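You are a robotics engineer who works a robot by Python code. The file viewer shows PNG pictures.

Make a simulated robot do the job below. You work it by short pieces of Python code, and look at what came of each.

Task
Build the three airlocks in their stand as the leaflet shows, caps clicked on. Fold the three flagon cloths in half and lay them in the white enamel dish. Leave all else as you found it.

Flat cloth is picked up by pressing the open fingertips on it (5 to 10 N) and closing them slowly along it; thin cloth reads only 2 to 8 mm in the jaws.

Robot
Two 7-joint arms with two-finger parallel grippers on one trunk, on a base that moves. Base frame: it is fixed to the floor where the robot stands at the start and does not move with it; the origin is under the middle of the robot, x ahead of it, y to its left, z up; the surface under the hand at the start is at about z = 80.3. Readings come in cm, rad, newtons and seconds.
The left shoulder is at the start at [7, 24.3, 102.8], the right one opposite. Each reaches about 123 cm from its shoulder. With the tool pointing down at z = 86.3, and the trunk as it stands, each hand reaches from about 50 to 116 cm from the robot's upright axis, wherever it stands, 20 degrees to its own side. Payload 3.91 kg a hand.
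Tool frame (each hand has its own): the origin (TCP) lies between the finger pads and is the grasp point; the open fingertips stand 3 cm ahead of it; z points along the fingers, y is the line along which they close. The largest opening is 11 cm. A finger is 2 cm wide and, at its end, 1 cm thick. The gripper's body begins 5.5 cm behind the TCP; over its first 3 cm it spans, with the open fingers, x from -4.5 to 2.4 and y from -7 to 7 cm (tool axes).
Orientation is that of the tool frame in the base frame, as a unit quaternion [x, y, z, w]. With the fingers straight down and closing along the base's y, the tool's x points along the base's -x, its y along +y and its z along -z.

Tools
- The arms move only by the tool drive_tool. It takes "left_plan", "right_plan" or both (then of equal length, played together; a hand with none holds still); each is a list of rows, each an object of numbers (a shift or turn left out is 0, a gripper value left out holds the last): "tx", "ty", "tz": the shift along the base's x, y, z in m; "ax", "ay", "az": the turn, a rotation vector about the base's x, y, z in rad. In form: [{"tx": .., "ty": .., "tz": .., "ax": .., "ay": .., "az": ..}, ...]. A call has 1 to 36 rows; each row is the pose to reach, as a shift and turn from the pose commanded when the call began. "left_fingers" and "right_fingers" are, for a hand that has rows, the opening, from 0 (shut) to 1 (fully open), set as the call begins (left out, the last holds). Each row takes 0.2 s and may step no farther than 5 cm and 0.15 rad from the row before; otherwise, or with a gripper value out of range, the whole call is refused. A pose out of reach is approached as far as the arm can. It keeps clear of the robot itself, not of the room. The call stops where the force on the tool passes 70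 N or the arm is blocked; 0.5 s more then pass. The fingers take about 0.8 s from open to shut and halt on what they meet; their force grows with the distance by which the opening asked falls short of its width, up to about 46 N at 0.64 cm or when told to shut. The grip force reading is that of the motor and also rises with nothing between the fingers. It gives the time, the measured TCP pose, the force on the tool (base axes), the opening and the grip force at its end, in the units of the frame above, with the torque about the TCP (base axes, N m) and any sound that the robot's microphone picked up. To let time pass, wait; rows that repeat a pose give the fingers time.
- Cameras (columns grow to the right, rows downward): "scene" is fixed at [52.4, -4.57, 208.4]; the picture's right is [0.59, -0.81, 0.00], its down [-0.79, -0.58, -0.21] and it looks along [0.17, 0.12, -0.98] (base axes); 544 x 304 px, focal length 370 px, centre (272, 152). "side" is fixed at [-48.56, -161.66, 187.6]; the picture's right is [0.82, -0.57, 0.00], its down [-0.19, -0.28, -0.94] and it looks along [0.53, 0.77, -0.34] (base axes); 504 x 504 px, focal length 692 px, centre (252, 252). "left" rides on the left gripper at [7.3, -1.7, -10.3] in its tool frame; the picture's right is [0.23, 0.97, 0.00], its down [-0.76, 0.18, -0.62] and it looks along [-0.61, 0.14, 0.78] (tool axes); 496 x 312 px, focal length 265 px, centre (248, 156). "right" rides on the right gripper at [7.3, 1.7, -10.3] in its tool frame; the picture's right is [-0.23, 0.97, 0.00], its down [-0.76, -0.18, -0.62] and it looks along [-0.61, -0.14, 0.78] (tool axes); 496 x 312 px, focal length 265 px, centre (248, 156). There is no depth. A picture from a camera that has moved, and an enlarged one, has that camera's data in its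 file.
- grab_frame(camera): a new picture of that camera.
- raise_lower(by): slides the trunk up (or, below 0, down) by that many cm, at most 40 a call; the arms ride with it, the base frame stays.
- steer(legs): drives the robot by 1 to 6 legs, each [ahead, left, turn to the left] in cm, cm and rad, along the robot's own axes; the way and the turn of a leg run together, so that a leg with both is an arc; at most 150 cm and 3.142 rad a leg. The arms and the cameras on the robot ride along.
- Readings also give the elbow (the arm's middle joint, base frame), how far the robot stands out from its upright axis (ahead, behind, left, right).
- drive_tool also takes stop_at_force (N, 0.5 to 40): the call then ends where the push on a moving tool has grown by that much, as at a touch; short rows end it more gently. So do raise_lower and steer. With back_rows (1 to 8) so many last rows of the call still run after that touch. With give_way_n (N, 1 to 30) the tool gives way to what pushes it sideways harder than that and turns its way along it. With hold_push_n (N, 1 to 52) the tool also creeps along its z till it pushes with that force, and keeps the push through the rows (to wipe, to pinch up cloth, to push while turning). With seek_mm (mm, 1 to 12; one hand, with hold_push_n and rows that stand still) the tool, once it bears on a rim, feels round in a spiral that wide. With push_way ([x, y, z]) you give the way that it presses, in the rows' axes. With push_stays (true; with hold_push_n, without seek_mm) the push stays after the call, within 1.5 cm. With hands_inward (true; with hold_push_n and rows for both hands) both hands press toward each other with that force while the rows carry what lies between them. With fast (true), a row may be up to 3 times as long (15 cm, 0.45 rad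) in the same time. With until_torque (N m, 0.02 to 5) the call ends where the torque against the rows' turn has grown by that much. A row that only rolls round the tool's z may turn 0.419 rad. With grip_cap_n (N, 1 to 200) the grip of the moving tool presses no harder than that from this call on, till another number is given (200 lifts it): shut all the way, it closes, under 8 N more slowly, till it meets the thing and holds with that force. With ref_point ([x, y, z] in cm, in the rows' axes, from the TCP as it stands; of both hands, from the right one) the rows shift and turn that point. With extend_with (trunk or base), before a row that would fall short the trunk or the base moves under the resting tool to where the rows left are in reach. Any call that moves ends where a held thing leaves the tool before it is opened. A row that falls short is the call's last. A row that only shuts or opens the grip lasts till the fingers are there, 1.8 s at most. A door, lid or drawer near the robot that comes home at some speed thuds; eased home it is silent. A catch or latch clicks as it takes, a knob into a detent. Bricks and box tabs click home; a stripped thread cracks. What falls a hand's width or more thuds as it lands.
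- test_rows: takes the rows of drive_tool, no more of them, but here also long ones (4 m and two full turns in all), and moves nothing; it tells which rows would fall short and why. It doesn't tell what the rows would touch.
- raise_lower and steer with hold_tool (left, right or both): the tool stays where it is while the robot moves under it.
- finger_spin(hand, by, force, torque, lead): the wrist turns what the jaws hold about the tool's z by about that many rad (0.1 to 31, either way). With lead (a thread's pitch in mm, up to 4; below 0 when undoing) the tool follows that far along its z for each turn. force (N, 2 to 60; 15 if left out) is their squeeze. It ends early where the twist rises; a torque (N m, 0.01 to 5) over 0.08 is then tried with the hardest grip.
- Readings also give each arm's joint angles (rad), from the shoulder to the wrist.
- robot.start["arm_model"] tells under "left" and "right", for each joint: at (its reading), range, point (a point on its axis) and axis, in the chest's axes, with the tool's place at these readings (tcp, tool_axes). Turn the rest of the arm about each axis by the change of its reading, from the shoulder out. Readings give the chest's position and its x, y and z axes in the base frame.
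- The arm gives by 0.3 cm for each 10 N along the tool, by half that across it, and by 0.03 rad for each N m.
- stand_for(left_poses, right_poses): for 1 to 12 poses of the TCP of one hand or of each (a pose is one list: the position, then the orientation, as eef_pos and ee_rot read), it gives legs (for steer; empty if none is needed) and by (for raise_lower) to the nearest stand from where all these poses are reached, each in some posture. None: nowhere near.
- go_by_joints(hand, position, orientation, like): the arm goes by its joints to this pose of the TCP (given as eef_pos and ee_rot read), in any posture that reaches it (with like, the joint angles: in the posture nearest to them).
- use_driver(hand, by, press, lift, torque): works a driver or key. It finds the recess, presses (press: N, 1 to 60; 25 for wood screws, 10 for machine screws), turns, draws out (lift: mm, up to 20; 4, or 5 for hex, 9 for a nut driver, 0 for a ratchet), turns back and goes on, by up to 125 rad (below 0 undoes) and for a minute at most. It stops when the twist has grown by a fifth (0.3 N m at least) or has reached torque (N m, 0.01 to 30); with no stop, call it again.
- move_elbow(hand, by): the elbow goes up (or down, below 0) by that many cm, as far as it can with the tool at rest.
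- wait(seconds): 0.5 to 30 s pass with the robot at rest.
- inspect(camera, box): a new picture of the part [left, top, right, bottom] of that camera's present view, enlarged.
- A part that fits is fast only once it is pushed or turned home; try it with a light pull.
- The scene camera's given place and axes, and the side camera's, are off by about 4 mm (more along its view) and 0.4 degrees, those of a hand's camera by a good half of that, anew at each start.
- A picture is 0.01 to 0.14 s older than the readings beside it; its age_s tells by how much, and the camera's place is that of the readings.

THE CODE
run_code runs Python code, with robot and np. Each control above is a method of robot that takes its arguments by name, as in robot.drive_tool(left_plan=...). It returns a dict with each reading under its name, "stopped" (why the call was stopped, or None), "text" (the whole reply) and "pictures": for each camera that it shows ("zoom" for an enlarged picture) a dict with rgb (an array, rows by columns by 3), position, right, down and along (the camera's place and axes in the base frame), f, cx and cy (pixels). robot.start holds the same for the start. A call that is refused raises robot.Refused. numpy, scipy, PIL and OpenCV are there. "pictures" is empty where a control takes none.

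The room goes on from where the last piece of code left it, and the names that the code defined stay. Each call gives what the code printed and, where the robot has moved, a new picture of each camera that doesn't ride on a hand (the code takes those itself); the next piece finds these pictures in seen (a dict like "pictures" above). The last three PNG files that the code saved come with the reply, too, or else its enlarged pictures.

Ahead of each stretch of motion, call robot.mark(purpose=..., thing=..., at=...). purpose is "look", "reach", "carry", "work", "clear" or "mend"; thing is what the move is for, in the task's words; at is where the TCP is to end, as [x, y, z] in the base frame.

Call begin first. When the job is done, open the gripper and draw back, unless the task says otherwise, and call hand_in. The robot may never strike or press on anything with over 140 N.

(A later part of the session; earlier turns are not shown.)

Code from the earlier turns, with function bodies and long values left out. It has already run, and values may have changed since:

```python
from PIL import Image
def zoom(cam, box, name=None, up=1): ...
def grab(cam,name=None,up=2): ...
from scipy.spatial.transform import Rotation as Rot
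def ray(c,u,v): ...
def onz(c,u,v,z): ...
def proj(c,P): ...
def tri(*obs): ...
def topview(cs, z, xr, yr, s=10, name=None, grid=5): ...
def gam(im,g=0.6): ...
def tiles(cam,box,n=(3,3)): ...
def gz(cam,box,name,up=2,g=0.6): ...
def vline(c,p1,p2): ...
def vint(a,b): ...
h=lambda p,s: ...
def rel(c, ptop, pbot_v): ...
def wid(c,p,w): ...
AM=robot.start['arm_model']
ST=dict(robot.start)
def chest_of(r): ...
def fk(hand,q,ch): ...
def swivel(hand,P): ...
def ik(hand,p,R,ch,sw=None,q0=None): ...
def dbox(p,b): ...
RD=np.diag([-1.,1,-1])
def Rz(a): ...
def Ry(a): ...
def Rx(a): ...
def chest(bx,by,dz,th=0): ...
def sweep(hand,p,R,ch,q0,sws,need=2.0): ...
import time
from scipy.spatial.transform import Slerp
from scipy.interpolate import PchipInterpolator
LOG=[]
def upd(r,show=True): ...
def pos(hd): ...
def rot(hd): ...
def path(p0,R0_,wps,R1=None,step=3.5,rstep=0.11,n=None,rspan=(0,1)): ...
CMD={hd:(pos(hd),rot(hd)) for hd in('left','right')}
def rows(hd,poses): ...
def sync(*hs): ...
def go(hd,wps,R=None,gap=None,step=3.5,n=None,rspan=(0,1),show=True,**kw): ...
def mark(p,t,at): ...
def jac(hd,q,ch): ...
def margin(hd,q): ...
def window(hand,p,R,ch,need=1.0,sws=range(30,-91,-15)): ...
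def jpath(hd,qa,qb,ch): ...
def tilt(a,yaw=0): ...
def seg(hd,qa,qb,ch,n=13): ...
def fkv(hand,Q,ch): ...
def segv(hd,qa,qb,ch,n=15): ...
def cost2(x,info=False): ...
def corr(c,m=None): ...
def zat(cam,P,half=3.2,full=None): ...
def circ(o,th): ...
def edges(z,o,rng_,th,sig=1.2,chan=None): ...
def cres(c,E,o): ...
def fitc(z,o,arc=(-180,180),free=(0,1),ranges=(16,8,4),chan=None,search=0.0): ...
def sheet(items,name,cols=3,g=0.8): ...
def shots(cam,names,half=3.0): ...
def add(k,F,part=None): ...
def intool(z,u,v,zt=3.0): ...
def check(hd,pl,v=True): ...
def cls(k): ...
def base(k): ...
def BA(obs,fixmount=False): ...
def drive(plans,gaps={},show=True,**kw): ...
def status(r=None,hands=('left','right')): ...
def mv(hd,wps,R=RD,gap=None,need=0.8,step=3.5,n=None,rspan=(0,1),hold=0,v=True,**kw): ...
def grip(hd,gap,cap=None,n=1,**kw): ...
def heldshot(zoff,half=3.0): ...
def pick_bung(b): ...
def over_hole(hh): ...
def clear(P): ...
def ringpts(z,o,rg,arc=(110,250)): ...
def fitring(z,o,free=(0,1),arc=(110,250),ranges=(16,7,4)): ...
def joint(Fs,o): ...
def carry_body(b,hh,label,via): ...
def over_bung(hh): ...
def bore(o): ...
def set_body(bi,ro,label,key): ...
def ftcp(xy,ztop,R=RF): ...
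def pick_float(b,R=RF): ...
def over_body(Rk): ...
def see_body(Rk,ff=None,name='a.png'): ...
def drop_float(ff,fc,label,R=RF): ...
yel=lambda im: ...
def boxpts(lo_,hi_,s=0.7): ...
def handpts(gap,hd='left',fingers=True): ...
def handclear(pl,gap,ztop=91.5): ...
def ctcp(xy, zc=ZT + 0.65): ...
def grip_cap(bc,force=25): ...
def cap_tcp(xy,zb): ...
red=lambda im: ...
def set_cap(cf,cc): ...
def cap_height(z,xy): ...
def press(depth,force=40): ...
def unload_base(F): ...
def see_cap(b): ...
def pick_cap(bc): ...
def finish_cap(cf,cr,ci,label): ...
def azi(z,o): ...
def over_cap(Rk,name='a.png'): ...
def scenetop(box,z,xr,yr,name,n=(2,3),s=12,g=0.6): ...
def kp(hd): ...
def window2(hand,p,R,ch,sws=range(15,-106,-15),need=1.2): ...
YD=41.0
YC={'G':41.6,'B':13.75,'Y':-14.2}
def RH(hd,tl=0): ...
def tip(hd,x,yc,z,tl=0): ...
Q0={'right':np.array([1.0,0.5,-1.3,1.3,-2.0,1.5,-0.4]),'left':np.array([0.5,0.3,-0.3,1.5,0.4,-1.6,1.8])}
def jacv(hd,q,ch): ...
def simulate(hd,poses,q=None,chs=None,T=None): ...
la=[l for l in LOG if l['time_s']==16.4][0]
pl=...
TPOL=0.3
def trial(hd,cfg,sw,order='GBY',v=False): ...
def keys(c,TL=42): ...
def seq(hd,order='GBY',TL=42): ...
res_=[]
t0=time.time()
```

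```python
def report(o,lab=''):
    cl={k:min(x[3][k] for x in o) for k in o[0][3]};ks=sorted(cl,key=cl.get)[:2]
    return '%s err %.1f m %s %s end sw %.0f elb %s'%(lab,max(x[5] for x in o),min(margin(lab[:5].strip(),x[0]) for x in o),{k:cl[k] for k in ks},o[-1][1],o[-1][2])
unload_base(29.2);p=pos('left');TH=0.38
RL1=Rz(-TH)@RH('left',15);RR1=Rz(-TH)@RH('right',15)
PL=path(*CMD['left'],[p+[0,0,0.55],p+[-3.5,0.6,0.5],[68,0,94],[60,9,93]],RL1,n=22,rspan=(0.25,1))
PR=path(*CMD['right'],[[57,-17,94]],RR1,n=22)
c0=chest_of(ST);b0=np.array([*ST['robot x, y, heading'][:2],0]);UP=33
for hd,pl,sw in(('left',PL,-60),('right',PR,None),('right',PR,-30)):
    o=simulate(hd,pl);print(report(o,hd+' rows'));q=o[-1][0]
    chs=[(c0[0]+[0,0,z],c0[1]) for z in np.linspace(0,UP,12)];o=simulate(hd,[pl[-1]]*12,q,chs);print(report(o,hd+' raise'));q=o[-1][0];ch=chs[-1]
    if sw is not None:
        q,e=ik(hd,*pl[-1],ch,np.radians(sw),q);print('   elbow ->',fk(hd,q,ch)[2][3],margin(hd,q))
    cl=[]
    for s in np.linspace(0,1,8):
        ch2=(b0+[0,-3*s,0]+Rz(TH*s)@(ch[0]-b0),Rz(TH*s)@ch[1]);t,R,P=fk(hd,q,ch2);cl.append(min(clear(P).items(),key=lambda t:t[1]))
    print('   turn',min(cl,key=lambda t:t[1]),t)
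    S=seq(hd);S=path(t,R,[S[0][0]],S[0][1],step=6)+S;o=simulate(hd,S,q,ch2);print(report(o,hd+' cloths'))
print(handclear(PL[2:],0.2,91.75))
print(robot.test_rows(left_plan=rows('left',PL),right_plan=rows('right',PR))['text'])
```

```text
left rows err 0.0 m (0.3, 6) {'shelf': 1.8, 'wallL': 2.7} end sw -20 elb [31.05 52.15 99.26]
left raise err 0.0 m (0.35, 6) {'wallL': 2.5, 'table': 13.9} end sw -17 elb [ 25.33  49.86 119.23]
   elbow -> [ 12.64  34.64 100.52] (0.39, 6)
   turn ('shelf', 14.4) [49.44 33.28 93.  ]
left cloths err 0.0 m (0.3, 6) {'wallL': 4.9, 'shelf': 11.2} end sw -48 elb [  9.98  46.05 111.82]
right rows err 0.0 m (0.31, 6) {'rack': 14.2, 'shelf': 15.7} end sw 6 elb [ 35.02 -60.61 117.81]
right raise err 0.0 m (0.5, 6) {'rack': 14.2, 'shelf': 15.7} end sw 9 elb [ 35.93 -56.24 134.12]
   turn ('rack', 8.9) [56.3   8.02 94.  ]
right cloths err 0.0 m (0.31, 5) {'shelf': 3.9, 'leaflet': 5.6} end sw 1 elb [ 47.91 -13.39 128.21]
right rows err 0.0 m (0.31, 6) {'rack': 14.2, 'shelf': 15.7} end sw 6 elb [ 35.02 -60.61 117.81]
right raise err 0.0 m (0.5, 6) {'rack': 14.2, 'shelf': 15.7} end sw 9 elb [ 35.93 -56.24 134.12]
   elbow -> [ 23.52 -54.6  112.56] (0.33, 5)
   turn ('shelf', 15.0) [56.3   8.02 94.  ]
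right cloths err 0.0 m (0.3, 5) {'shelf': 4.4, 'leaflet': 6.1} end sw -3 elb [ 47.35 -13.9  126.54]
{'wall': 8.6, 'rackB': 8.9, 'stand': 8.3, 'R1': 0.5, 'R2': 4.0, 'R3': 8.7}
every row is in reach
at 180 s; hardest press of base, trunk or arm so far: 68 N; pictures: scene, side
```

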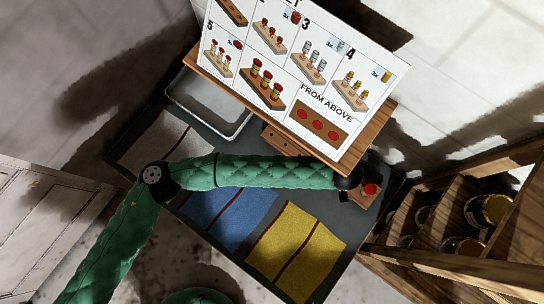

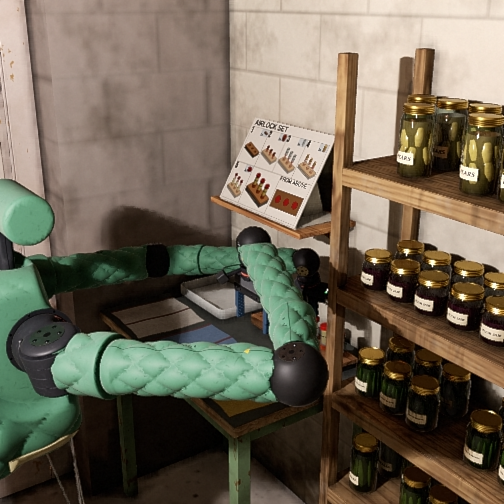

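```python
unload_base(29.2);p=pos('left')
mark('clear','the finished airlocks',[70,-7,94])
mv('left',[p+[0,0,0.55],p+[-3.5,0.1,0.5],[70,-7,94]],R=rot('left'),step=2.2,need=0.5)
grab('left','a.png')
z=zat('left',np.array([81.2,-15,88]),9);sheet([('airlocks',z,[])],'b.png')
```

```text
t 181.8 left [70.08 -6.94 93.95] rv [0.069, -0.342, 0.426] F [-0.3, -0.4, 0.1] M [0.05, -0.04, 0.01] gap 0.0 gf 35.8 elb [42.0, 35.6, 106.1] sw -12 (0.29, 6) {'shelf': 6.8}
at 182 s; hardest press of base, trunk or arm so far: 68 N; pictures: scene, side, a.png, b.png
```

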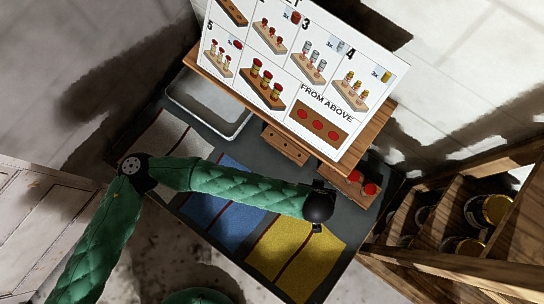

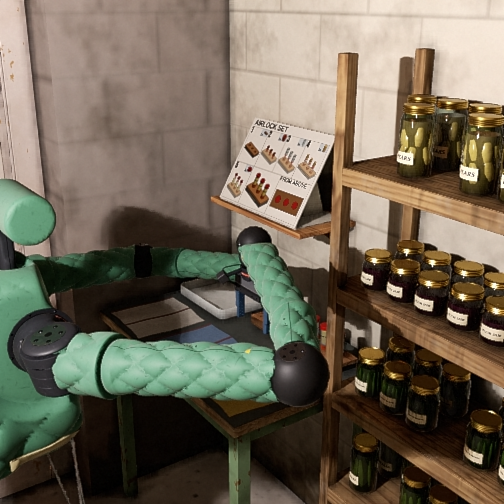

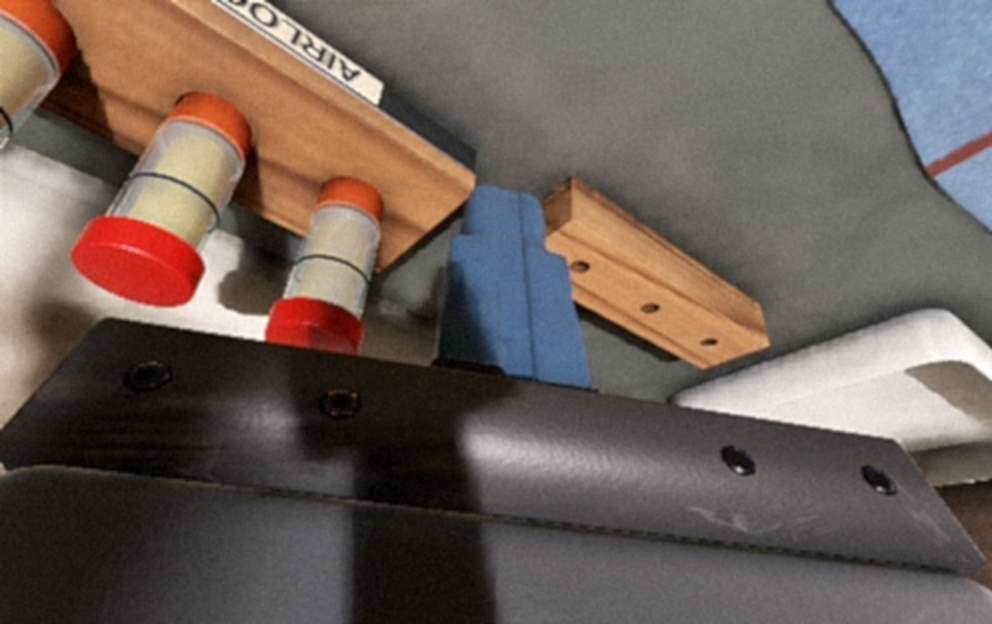

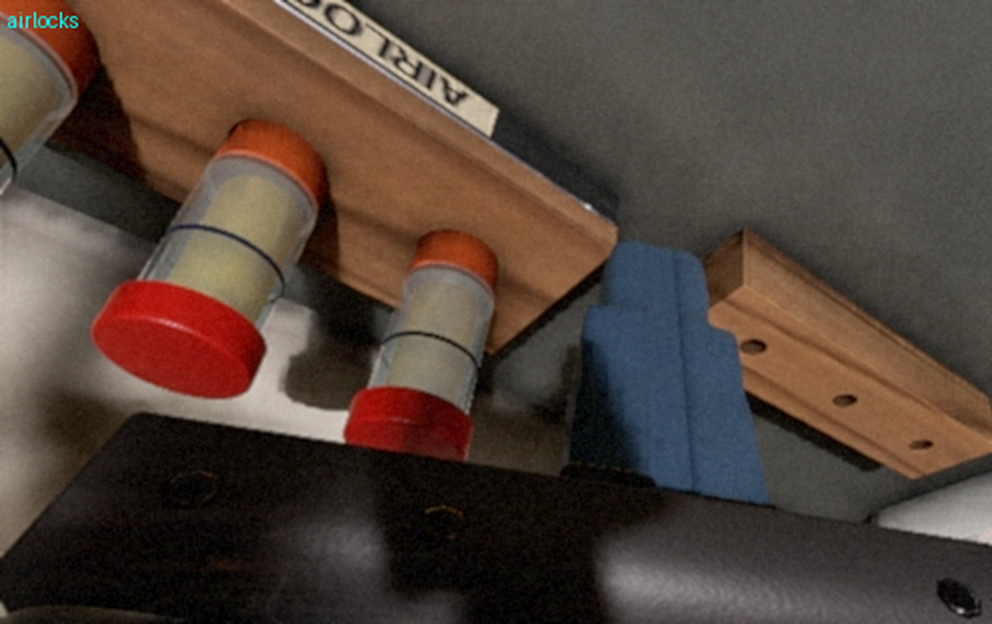

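```python
def mv2(kL,kR,RLe,RRe,gaps={},step=3.5,need=1.0,n=None,rspan=(0,1),dry=False,**kw):
    if n is None: n=max(len(path(*CMD['left'],kL,RLe,step=step,rspan=rspan)),len(path(*CMD['right'],kR,RRe,step=step,rspan=rspan)))
    P={'left':path(*CMD['left'],kL,RLe,n=n,rspan=rspan),'right':path(*CMD['right'],kR,RRe,n=n,rspan=rspan)}
    return run2(P,gaps,need,dry,**kw)
def run2(P,gaps={},need=1.0,dry=False,**kw):
    bad=False
    for hd in P:
        o=simulate(hd,P[hd]);print('  sim',report(o,hd+' '));bad|=min(min(x[3].values()) for x in o)<need
    t=robot.test_rows(**{hd+'_plan':rows(hd,P[hd]) for hd in P})['text']
    if t!='every row is in reach': print(t);bad=True
    if dry: return P
    if bad: raise RuntimeError('check failed')
    return drive(P,gaps,**kw)
mark('reach','grey flagon cloth',[51.6,52.4,83.7])
mv2([[61,5,93]],[[56,-21,94]],RL1,RR1,{'left':4.2,'right':4.2})
c0=chest_of(ST)
for hd in('left','right'):
    chs=[(c0[0]+[0,0,z],c0[1]) for z in np.linspace(0,UP,12)];print(report(simulate(hd,[CMD[hd]]*12,None,chs),hd+' raise'))
print(ST['trunk travel left (down, up)'])
r=upd(robot.raise_lower(by=33,hold_tool='both'));sync();print(ST['chest position'],ST['trunk travel left (down, up)'])
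```

```text
sim left  err 0.0 m (0.3, 6) {'wallL': 5.5, 'shelf': 7.5} end sw -19 elb [ 33.8   49.3  100.01]
  sim right  err 0.0 m (0.31, 4) {'rack': 14.1, 'shelf': 17.5} end sw 5 elb [ 32.63 -64.08 117.49]
t 187.5 left [61.04  5.   92.99] rv [-0.221, -0.155, 1.185] F [-0.3, 0.2, -0.1] M [-0.03, -0.05, 0.0] gap 4.21 gf 0.1 elb [33.1, 49.4, 98.5] sw -21 (0.33, 6) {'wallL': 5.2}
t 187.5 right [ 55.83 -20.85  94.11] rv [0.172, -0.25, -1.939] F [0.1, -0.1, -0.1] M [0.01, 0.0, 0.0] gap 4.25 gf 0.0 elb [31.5, -65.3, 116.4] sw 4 (0.45, 4) {'rack': 15.2}
left raise err 0.0 m (0.31, 6) {'wallL': 5.8, 'table': 12.5} end sw -19 elb [ 27.69  46.77 118.23]
right raise err 0.0 m (0.48, 6) {'rack': 14.2, 'shelf': 17.6} end sw 8 elb [ 33.46 -59.93 133.54]
[-59.1, 34.9]
t 193.0 left [61.    5.05 92.96] rv [-0.221, -0.155, 1.185] F [-0.7, 0.1, -0.3] M [-0.01, -0.09, 0.01] gap 4.21 gf 0.1 elb [27.1, 47.6, 118.5] sw -18 (0.73, 6) {'wallL': 7.1}
t 193.0 right [ 55.86 -20.85  94.04] rv [0.172, -0.25, -1.939] F [-0.3, 0.1, -0.1] M [-0.02, -0.05, 0.0] gap 4.25 gf 0.1 elb [32.6, -61.2, 133.6] sw 8 (0.63, 5) {'rack': 14.9}
[-14.49, -5.03, 147.35] [-92.1, 1.9]
at 193 s; hardest press of base, trunk or arm so far: 68 N; pictures: scene, side
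```

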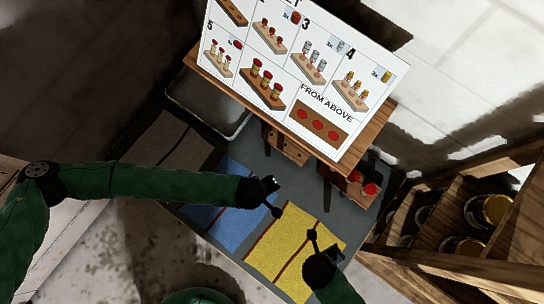

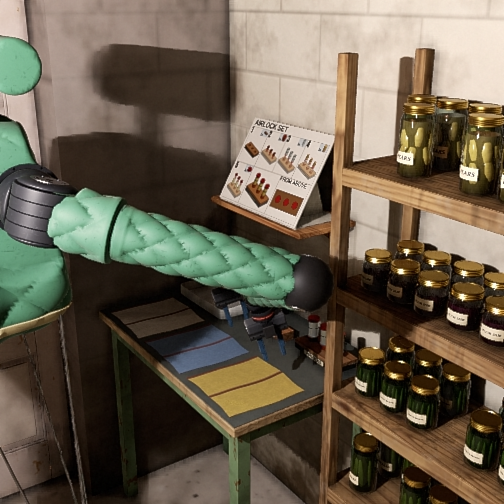

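```python
c0=chest_of(ST)
for sw in(-50,-60,-70):
    q,e=ik('left',*CMD['left'],c0,np.radians(sw),ST['left_joint angles']);print(sw,fk('left',q,c0)[2][3],margin('left',q))
r=upd(robot.move_elbow(hand='left',by=-17.5));sync()
c0=chest_of(ST);b0=np.array([*ST['robot x, y, heading'][:2],0])
for hd in('left','right'):
    q=np.array(ST[hd+'_joint angles']);cl=[]
    for s in np.linspace(0,1,8):
        ch2=(b0+[0,-3*s,0]+Rz(TH*s)@(c0[0]-b0),Rz(TH*s)@c0[1]);t,R,P=fk(hd,q,ch2);cl.append(min(clear(P).items(),key=lambda t:t[1]))
    print('   turn',min(cl,key=lambda t:t[1]),t)
    S=seq(hd);S=path(t,R,[S[0][0]],S[0][1],step=6)+S;o=simulate(hd,S,q,ch2);print(report(o,hd+' cloths'))
    assert min(c[1] for c in cl)>4
r=upd(robot.steer(legs=[[-0.5,-3,TH]]));sync();print(ST['robot x, y, heading'])
```

```text
-50 [ 18.02  37.72 103.79] (0.44, 6)
-60 [ 15.25  32.99 100.59] (0.38, 6)
-70 [12.81 27.63 98.22] (0.34, 6)
t 195.1 left [60.98  5.01 92.93] rv [-0.219, -0.153, 1.186] F [-0.3, 0.0, 0.3] M [0.01, -0.03, 0.0] gap 4.21 gf 0.0 elb [14.5, 33.2, 100.8] sw -60 (0.4, 6) {'shelf': 13.3}
t 195.1 right [ 55.86 -20.91  94.06] rv [0.172, -0.25, -1.939] F [-0.2, 0.0, -0.1] M [0.0, -0.03, 0.0] gap 4.25 gf 0.0 elb [32.7, -61.1, 133.7] sw 8 (0.63, 5) {'rack': 15.0}
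   turn ('shelf', 13.3) [51.74 30.84 92.99]
left cloths err 0.0 m (0.3, 6) {'wallL': 4.4, 'shelf': 11.2} end sw -47 elb [  9.91  46.89 111.83]
   turn ('rack', 9.9) [56.13  2.92 94.12]
right cloths err 0.0 m (0.3, 5) {'shelf': 3.9, 'leaflet': 5.6} end sw 0 elb [ 48.28 -13.71 127.68]
t 197.0 left [51.8  29.97 93.  ] rv [-0.196, -0.203, 1.566] F [-0.7, 0.0, -0.5] M [0.0, -0.1, 0.0] gap 4.21 gf 0.1 elb [-1.9, 38.8, 100.8] sw -60 (0.4, 6) {'wallL': 21.1}
t 197.0 right [56.7   3.98 94.1 ] rv [0.205, -0.2, -1.56] F [-0.4, 0.1, -0.2] M [-0.01, -0.06, 0.0] gap 4.25 gf 0.1 elb [50.2, -41.9, 133.8] sw 8 (0.63, 5) {'rack': 9.7}
[-16.15, -8.15, 0.385]
at 197 s; hardest press of base, trunk or arm so far: 68 N; pictures: scene, side
```

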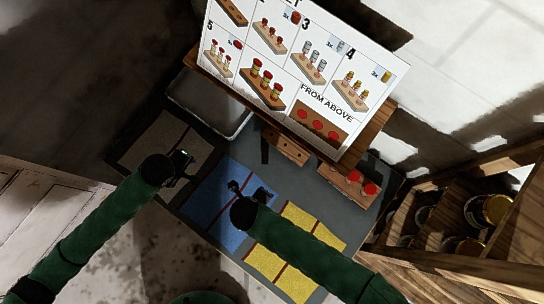

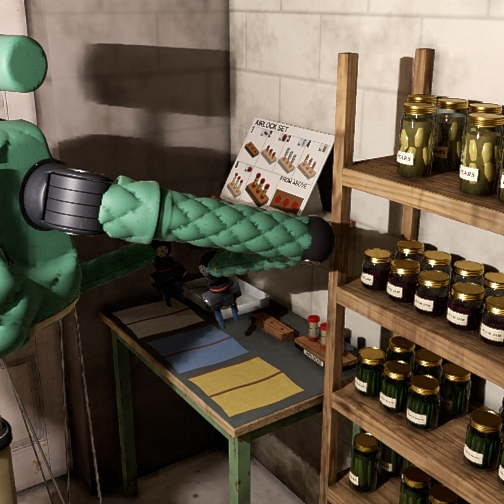

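```python
def auto(im,g=0.6):
    f=im.astype(float);f=f/np.percentile(f,99.5);return (255*np.clip(f,0,1)**g).astype(np.uint8)
def look(cam,name,box=None,up=2,g=0.6):
    z=zoom(cam,box) if box else grab(cam);z=dict(z,cam=cam)
    if name: im=Image.fromarray(auto(z['rgb'],g));im.resize((int(im.width*up),int(im.height*up)),Image.LANCZOS).save(name)
    return z
Lc=look('left',None);Rc=look('right',None)
a=topview([corr(dict(Lc,rgb=auto(Lc['rgb'])))],80.7,(33,70),(15,60),14,'a.png')
look('scene','b.png',[140,130,290,240],2)
look('side','c.png',[130,230,270,350],2,0.5)
for Dv in(10.8,10.3,9.8):
    D=Dv;PLx=[tip('left',51.65,41.6,84,6)];PRx=[tip('right',51.1,41.6,84,6)]
    print(Dv,robot.test_rows(left_plan=rows('left',PLx),right_plan=rows('right',PRx))['text'])
D=10.8
```

```text
10.8 every row is in reach
10.3 every row is in reach
9.8 every row is in reach
at 197 s; hardest press of base, trunk or arm so far: 68 N; pictures: scene, side, a.png, b.png, c.png
```

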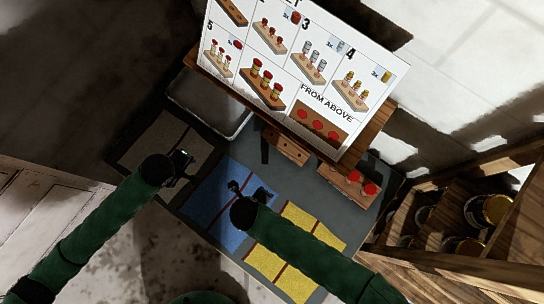

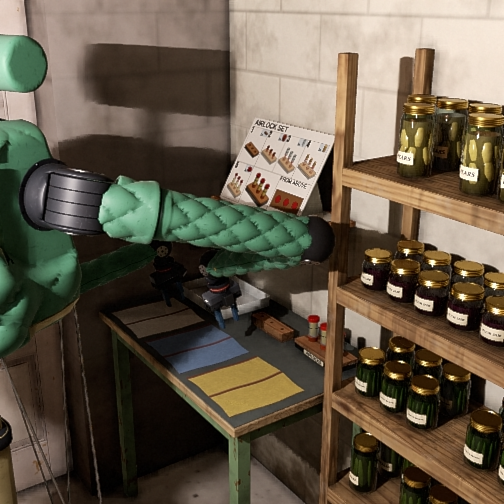

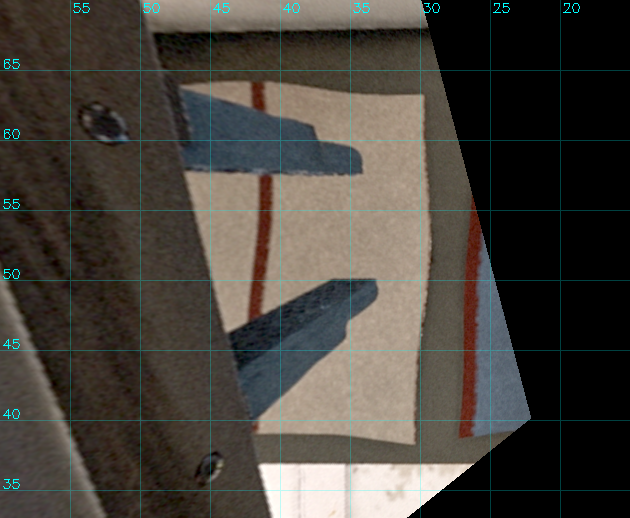

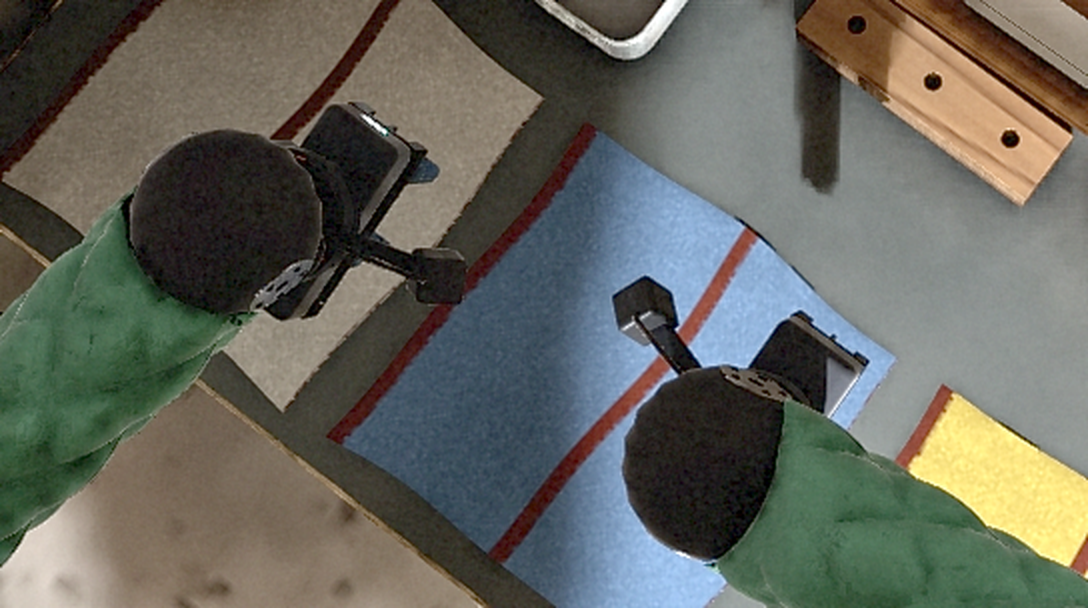

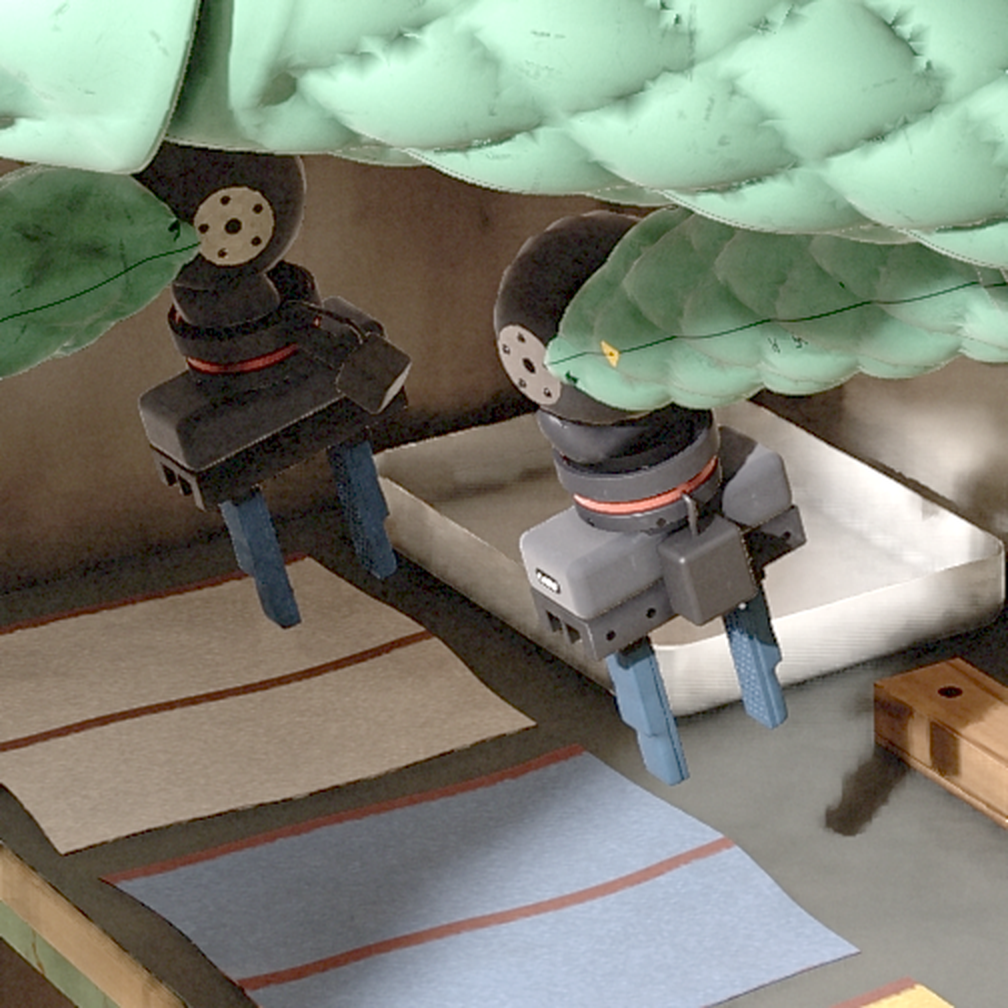

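```python
D=10.6;YC={'G':41.75,'B':13.9,'Y':-14.05};XM={'left':51.5,'right':50.95}
def tp(hd,x,yc,z,tl=0): return tip(hd,x+XM[hd]-51.2,yc,z,tl)
def multi(K,step=3.2,rstep=0.1,n=None,skew=None):
    # smooth two-hand path through tip keys (x,yc,z,tilt), starting at the present poses
    W={hd:[CMD[hd]]+[(tp if (skew is None or skew[i]) else tip)(hd,*k) for i,k in enumerate(K)] for hd in('left','right')}
    seg_=np.max([[max(np.linalg.norm(b[0]-a[0])/step,Rot.from_matrix(b[1]@a[1].T).magnitude()/rstep) for a,b in zip(W[hd][:-1],W[hd][1:])] for hd in W],0)
    d=np.r_[0,np.cumsum(np.maximum(seg_,1e-3))];m=n or max(2,int(np.ceil(d[-1]*1.25)))
    t=np.arange(1,m+1)/m;s=(0.5*t+0.5*(0.5-0.5*np.cos(np.pi*t)))*d[-1];P={}
    for hd in W:
        R0_=W[hd][0][1];rv=[Rot.from_matrix(w[1]@R0_.T).as_rotvec() for w in W[hd]]
        X=np.c_[[w[0]+3*w[1][:,2] for w in W[hd]],rv];V=(PchipInterpolator(d,X) if len(X)>2 else (lambda s:X[0]+(X[1]-X[0])*(s/d[-1])[:,None]))(s)
        Rs=[Rot.from_rotvec(v[3:]).as_matrix()@R0_ for v in V];P[hd]=[(v[:3]-3*R[:,2],R) for v,R in zip(V,Rs)]
    return P
y=YC['G']
mark('reach','grey flagon cloth',tp('left',51.2,y,80.8)[0])
run2(multi([(51.2,y-1.5,85,7),(51.2,y,82.6,0),(51.2,y,81.2,0)]))
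look('left','a.png');look('right','b.png');
```

```text
sim left  err 0.0 m (0.39, 6) {'wallL': 5.0, 'table': 19.3} end sw -51 elb [  1.5   45.88 106.05]
  sim right  err 0.0 m (0.54, 2) {'rack': 8.6, 'bracket': 12.4} end sw -3 elb [ 46.35 -13.5  123.48]
t 200.5 left [51.53 52.44 84.16] rv [0.0, 0.002, 1.572] F [-0.2, 0.1, 0.0] M [-0.01, -0.02, 0.0] gap 4.21 gf 0.0 elb [1.0, 45.7, 106.0] sw -52 (0.42, 6) {'wallL': 3.7}
t 200.5 right [50.97 31.21 84.19] rv [0.002, -0.002, -1.574] F [0.0, -0.3, 0.1] M [0.04, -0.01, 0.0] gap 4.25 gf 0.0 elb [46.5, -15.5, 123.3] sw -3 (0.58, 2) {'shelf': 18.8}
at 201 s; hardest press of base, trunk or arm so far: 68 N; pictures: scene, side, a.png, b.png
```

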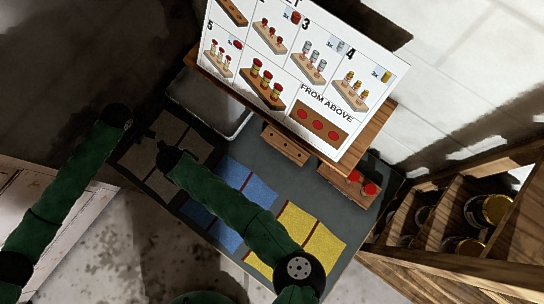

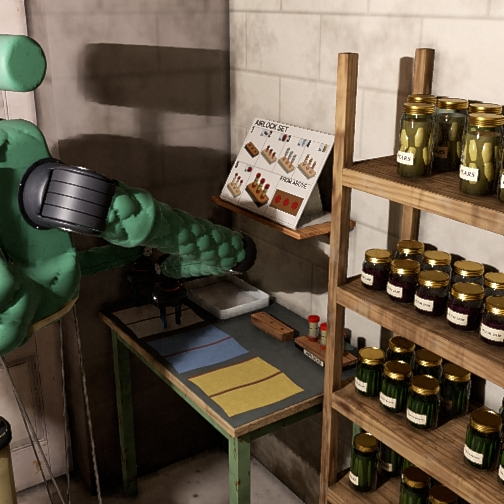

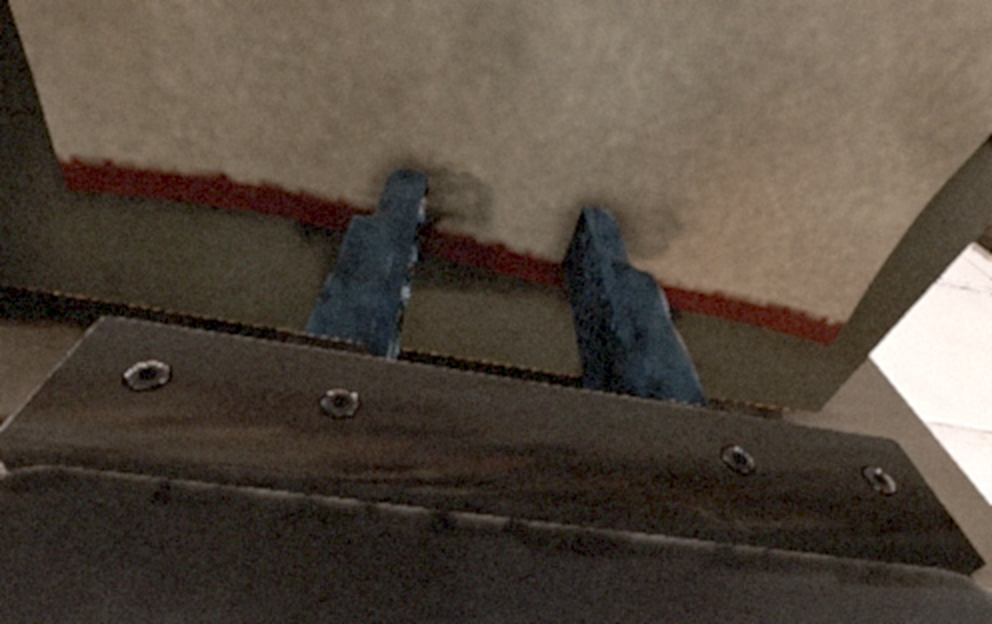

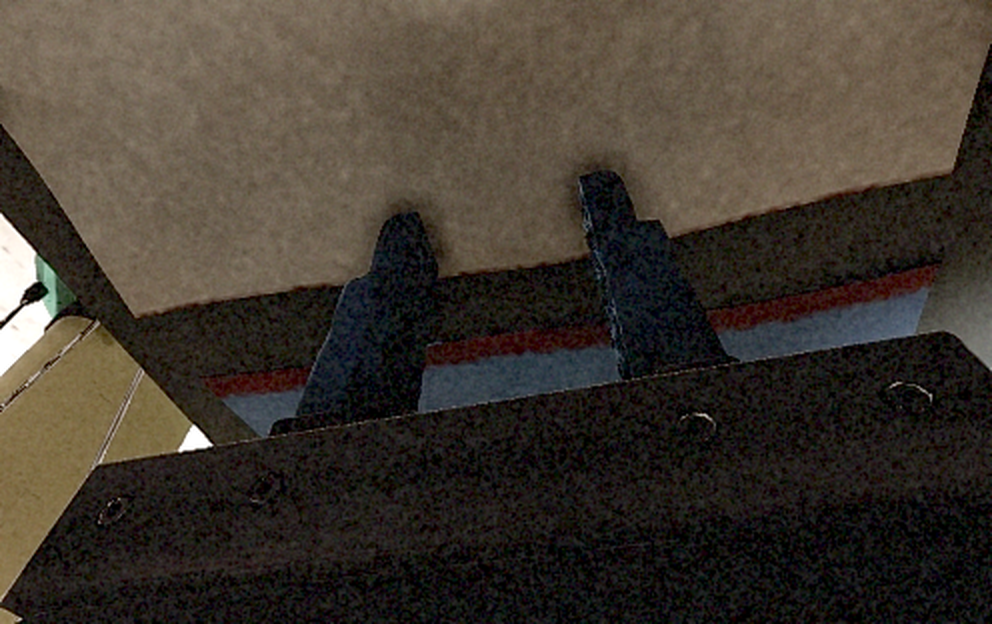

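```python
Lc=corr(look('left',None));Rc=corr(look('right',None))
a,b=onz(Lc,68/2,190/2,80.7),onz(Lc,830/2,343/2,80.7);print(a,b,(a+b)/2)
a,b=onz(Rc,135/2,317/2,80.7),onz(Rc,953/2,174/2,80.7);print(a,b,(a+b)/2)
mark('work','pinch up grey flagon cloth',pos('left')-[0,0,0.6])
def still(n): return {hd:[CMD[hd]]*n for hd in('left','right')}
P={hd:[(CMD[hd][0]-[0,0,0.3],CMD[hd][1])]*6 for hd in('left','right')}
r=drive(P,hold_push_n=7)
```

```text
[63.58 54.52 80.7 ] [38.87 54.96 80.7 ] [51.23 54.74 80.7 ]
[38.33 30.38 80.7 ] [63.49 29.66 80.7 ] [50.91 30.02 80.7 ]
t 201.9 left [51.56 52.41 83.53] rv [-0.002, 0.002, 1.572] F [-2.0, -1.9, 8.4] M [-0.02, -0.1, 0.0] gap 4.21 gf 0.2 elb [1.2, 45.5, 105.9] sw -52 (0.43, 6) {'wallL': 3.8}
t 201.9 right [51.   31.27 83.46] rv [0.002, -0.002, -1.574] F [-0.5, 0.5, 8.5] M [-0.01, -0.01, 0.0] gap 4.25 gf 0.1 elb [46.1, -15.1, 122.8] sw -3 (0.57, 2) {'table': 18.6}
at 202 s; hardest press of base, trunk or arm so far: 68 N; pictures: scene, side
```

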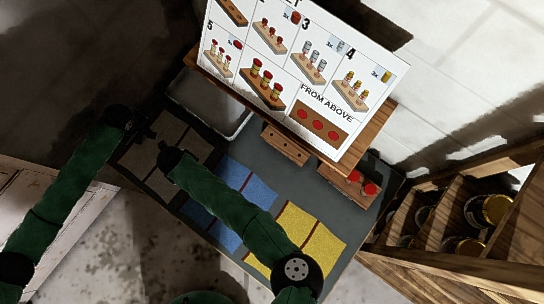

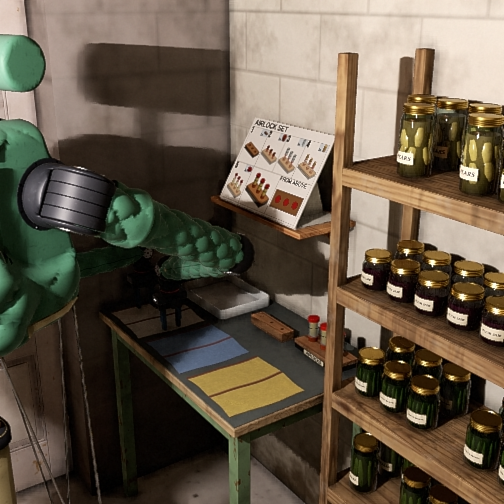

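```python
r=drive(still(10),{'left':0,'right':0},hold_push_n=7,grip_cap_n=7.5)
look('left','a.png');look('right','b.png');look('side','c.png',[115,265,245,365],2,0.5);
```

```text
t 206.9 left [51.58 52.42 83.53] rv [-0.004, -0.002, 1.572] F [1.8, -0.1, 7.0] M [0.02, -0.04, 0.0] gap 0.29 gf 6.1 elb [1.1, 45.5, 105.9] sw -52 (0.43, 6) {'wallL': 3.9}
t 206.9 right [51.02 31.29 83.46] rv [-0.002, -0.004, -1.574] F [-0.4, 0.3, 6.0] M [0.06, 0.02, 0.01] gap 0.27 gf 10.4 elb [46.1, -15.01, 122.9] sw -3 (0.57, 2) {'table': 18.5}
at 207 s; hardest press of base, trunk or arm so far: 68 N; pictures: scene, side, a.png, b.png, c.png
```

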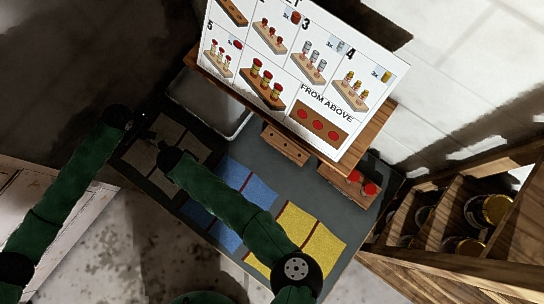

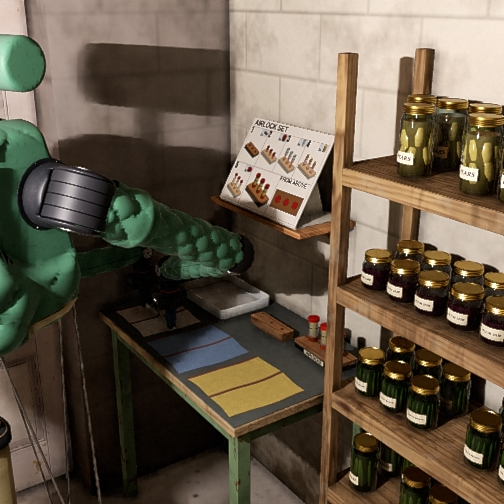

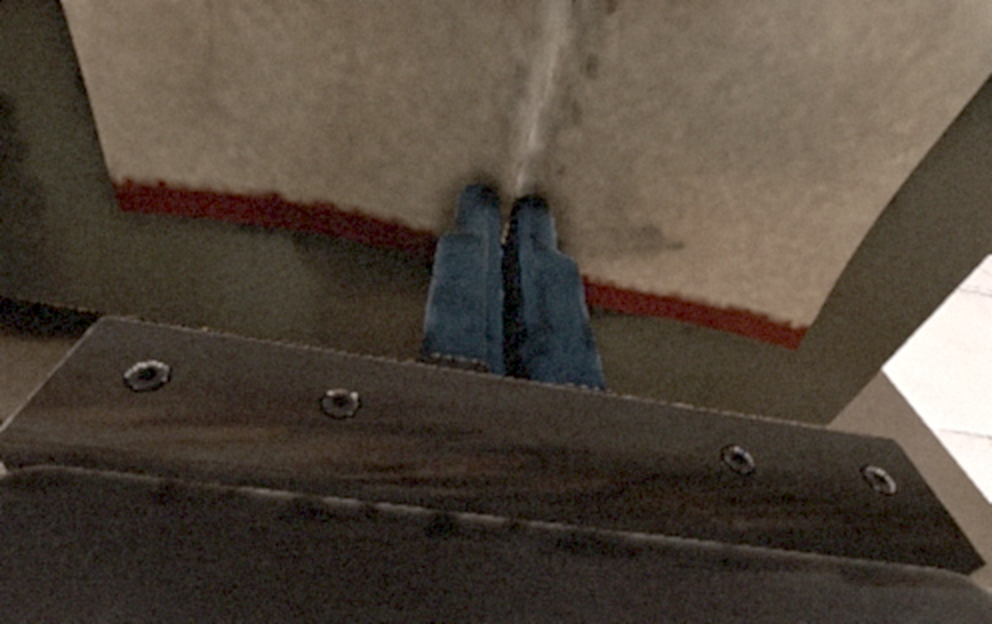

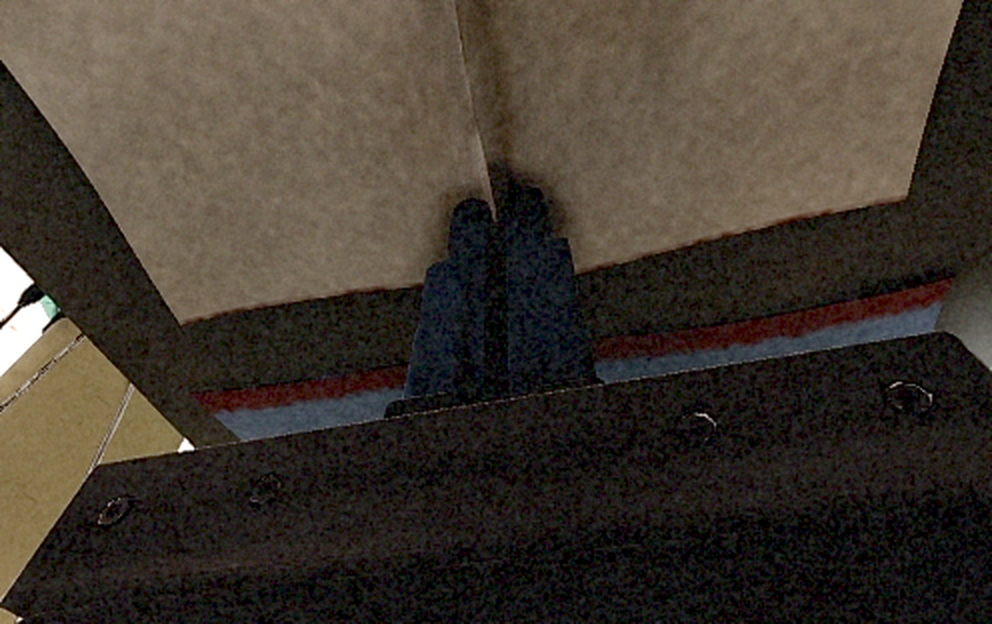

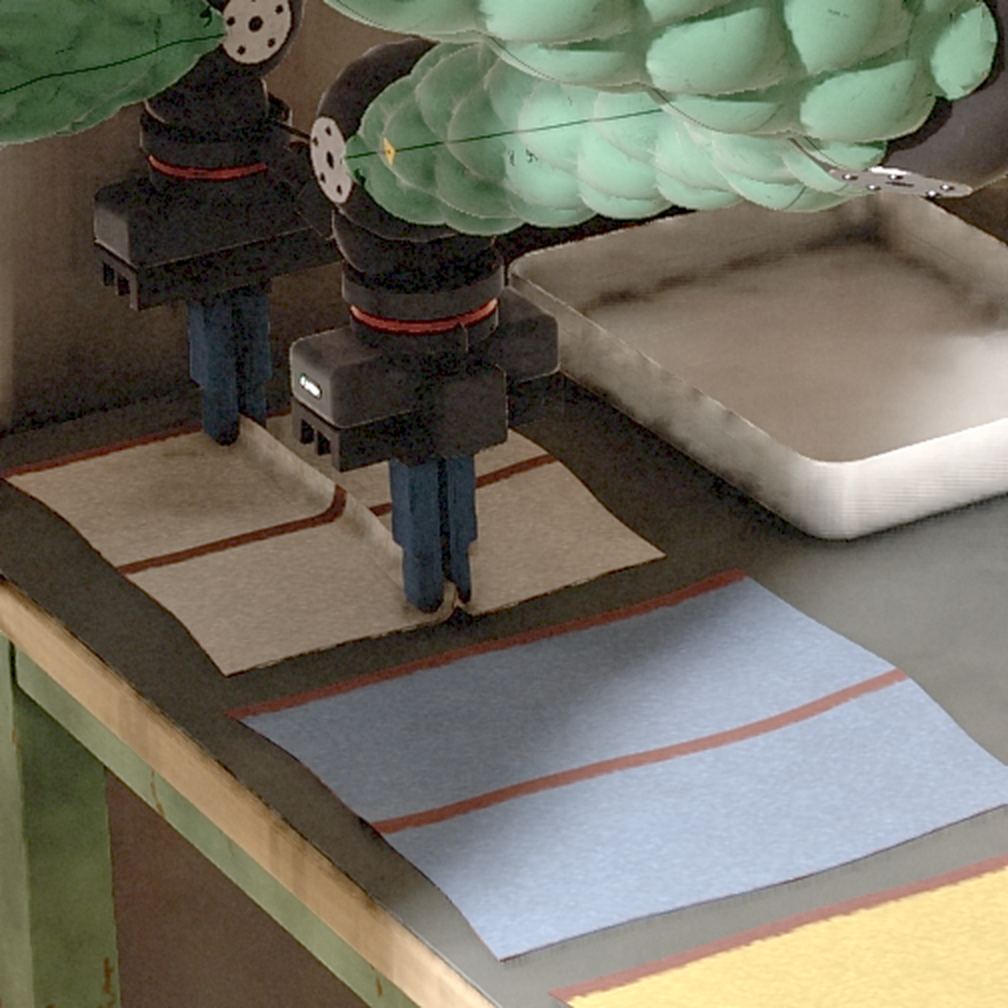

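```python
drive(still(1),{'left':0,'right':0},grip_cap_n=20)
mark('work','fold grey flagon cloth in half',tip('left',55,41.3,95.8,28)[0])
run2(multi([(51.2,y+0.1,84,3),(51.4,y,90,15),(55,41.3,95.8,28)],step=2.2,skew=[1,1,0]))
look('left','a.png');look('right','b.png');Zs=look('side','c.png',[125,245,255,355],2,0.5);
```

```text
t 207.5 left [51.56 52.41 83.53] rv [-0.007, -0.004, 1.571] F [1.9, 0.2, 6.5] M [0.05, -0.07, -0.01] gap 0.23 gf 32.5 elb [1.0, 45.5, 105.8] sw -52 (0.44, 6) {'wallL': 3.8}
t 207.5 right [51.02 31.28 83.46] rv [-0.002, -0.004, -1.574] F [-0.7, 0.3, 7.0] M [0.06, 0.01, 0.02] gap 0.25 gf 17.6 elb [46.1, -15.01, 122.9] sw -3 (0.57, 2) {'table': 18.5}
  sim left  err 0.0 m (0.4, 6) {'wallL': 4.9, 'table': 19.6} end sw -55 elb [ -4.54  47.3  104.37]
  sim right  err 0.0 m (0.55, 2) {'bracket': 15.8, 'leaflet': 17.6} end sw 5 elb [ 50.53 -14.66 133.44]
t 210.2 left [53.58 51.9  98.11] rv [-0.381, -0.378, 1.536] F [-0.5, -1.2, -0.3] M [0.06, -0.04, 0.02] gap 0.25 gf 19.7 elb [-4.8, 47.0, 104.5] sw -56 (0.64, 6) {'wallL': 4.3}
t 210.2 right [53.52 30.67 98.16] rv [0.383, -0.381, -1.531] F [-0.3, 0.4, -0.6] M [0.02, -0.04, 0.01] gap 0.25 gf 17.5 elb [50.6, -16.6, 132.8] sw 4 (0.53, 5) {'bracket': 15.5}
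at 211 s; hardest press of base, trunk or arm so far: 68 N; pictures: scene, side, a.png, b.png, c.png
```

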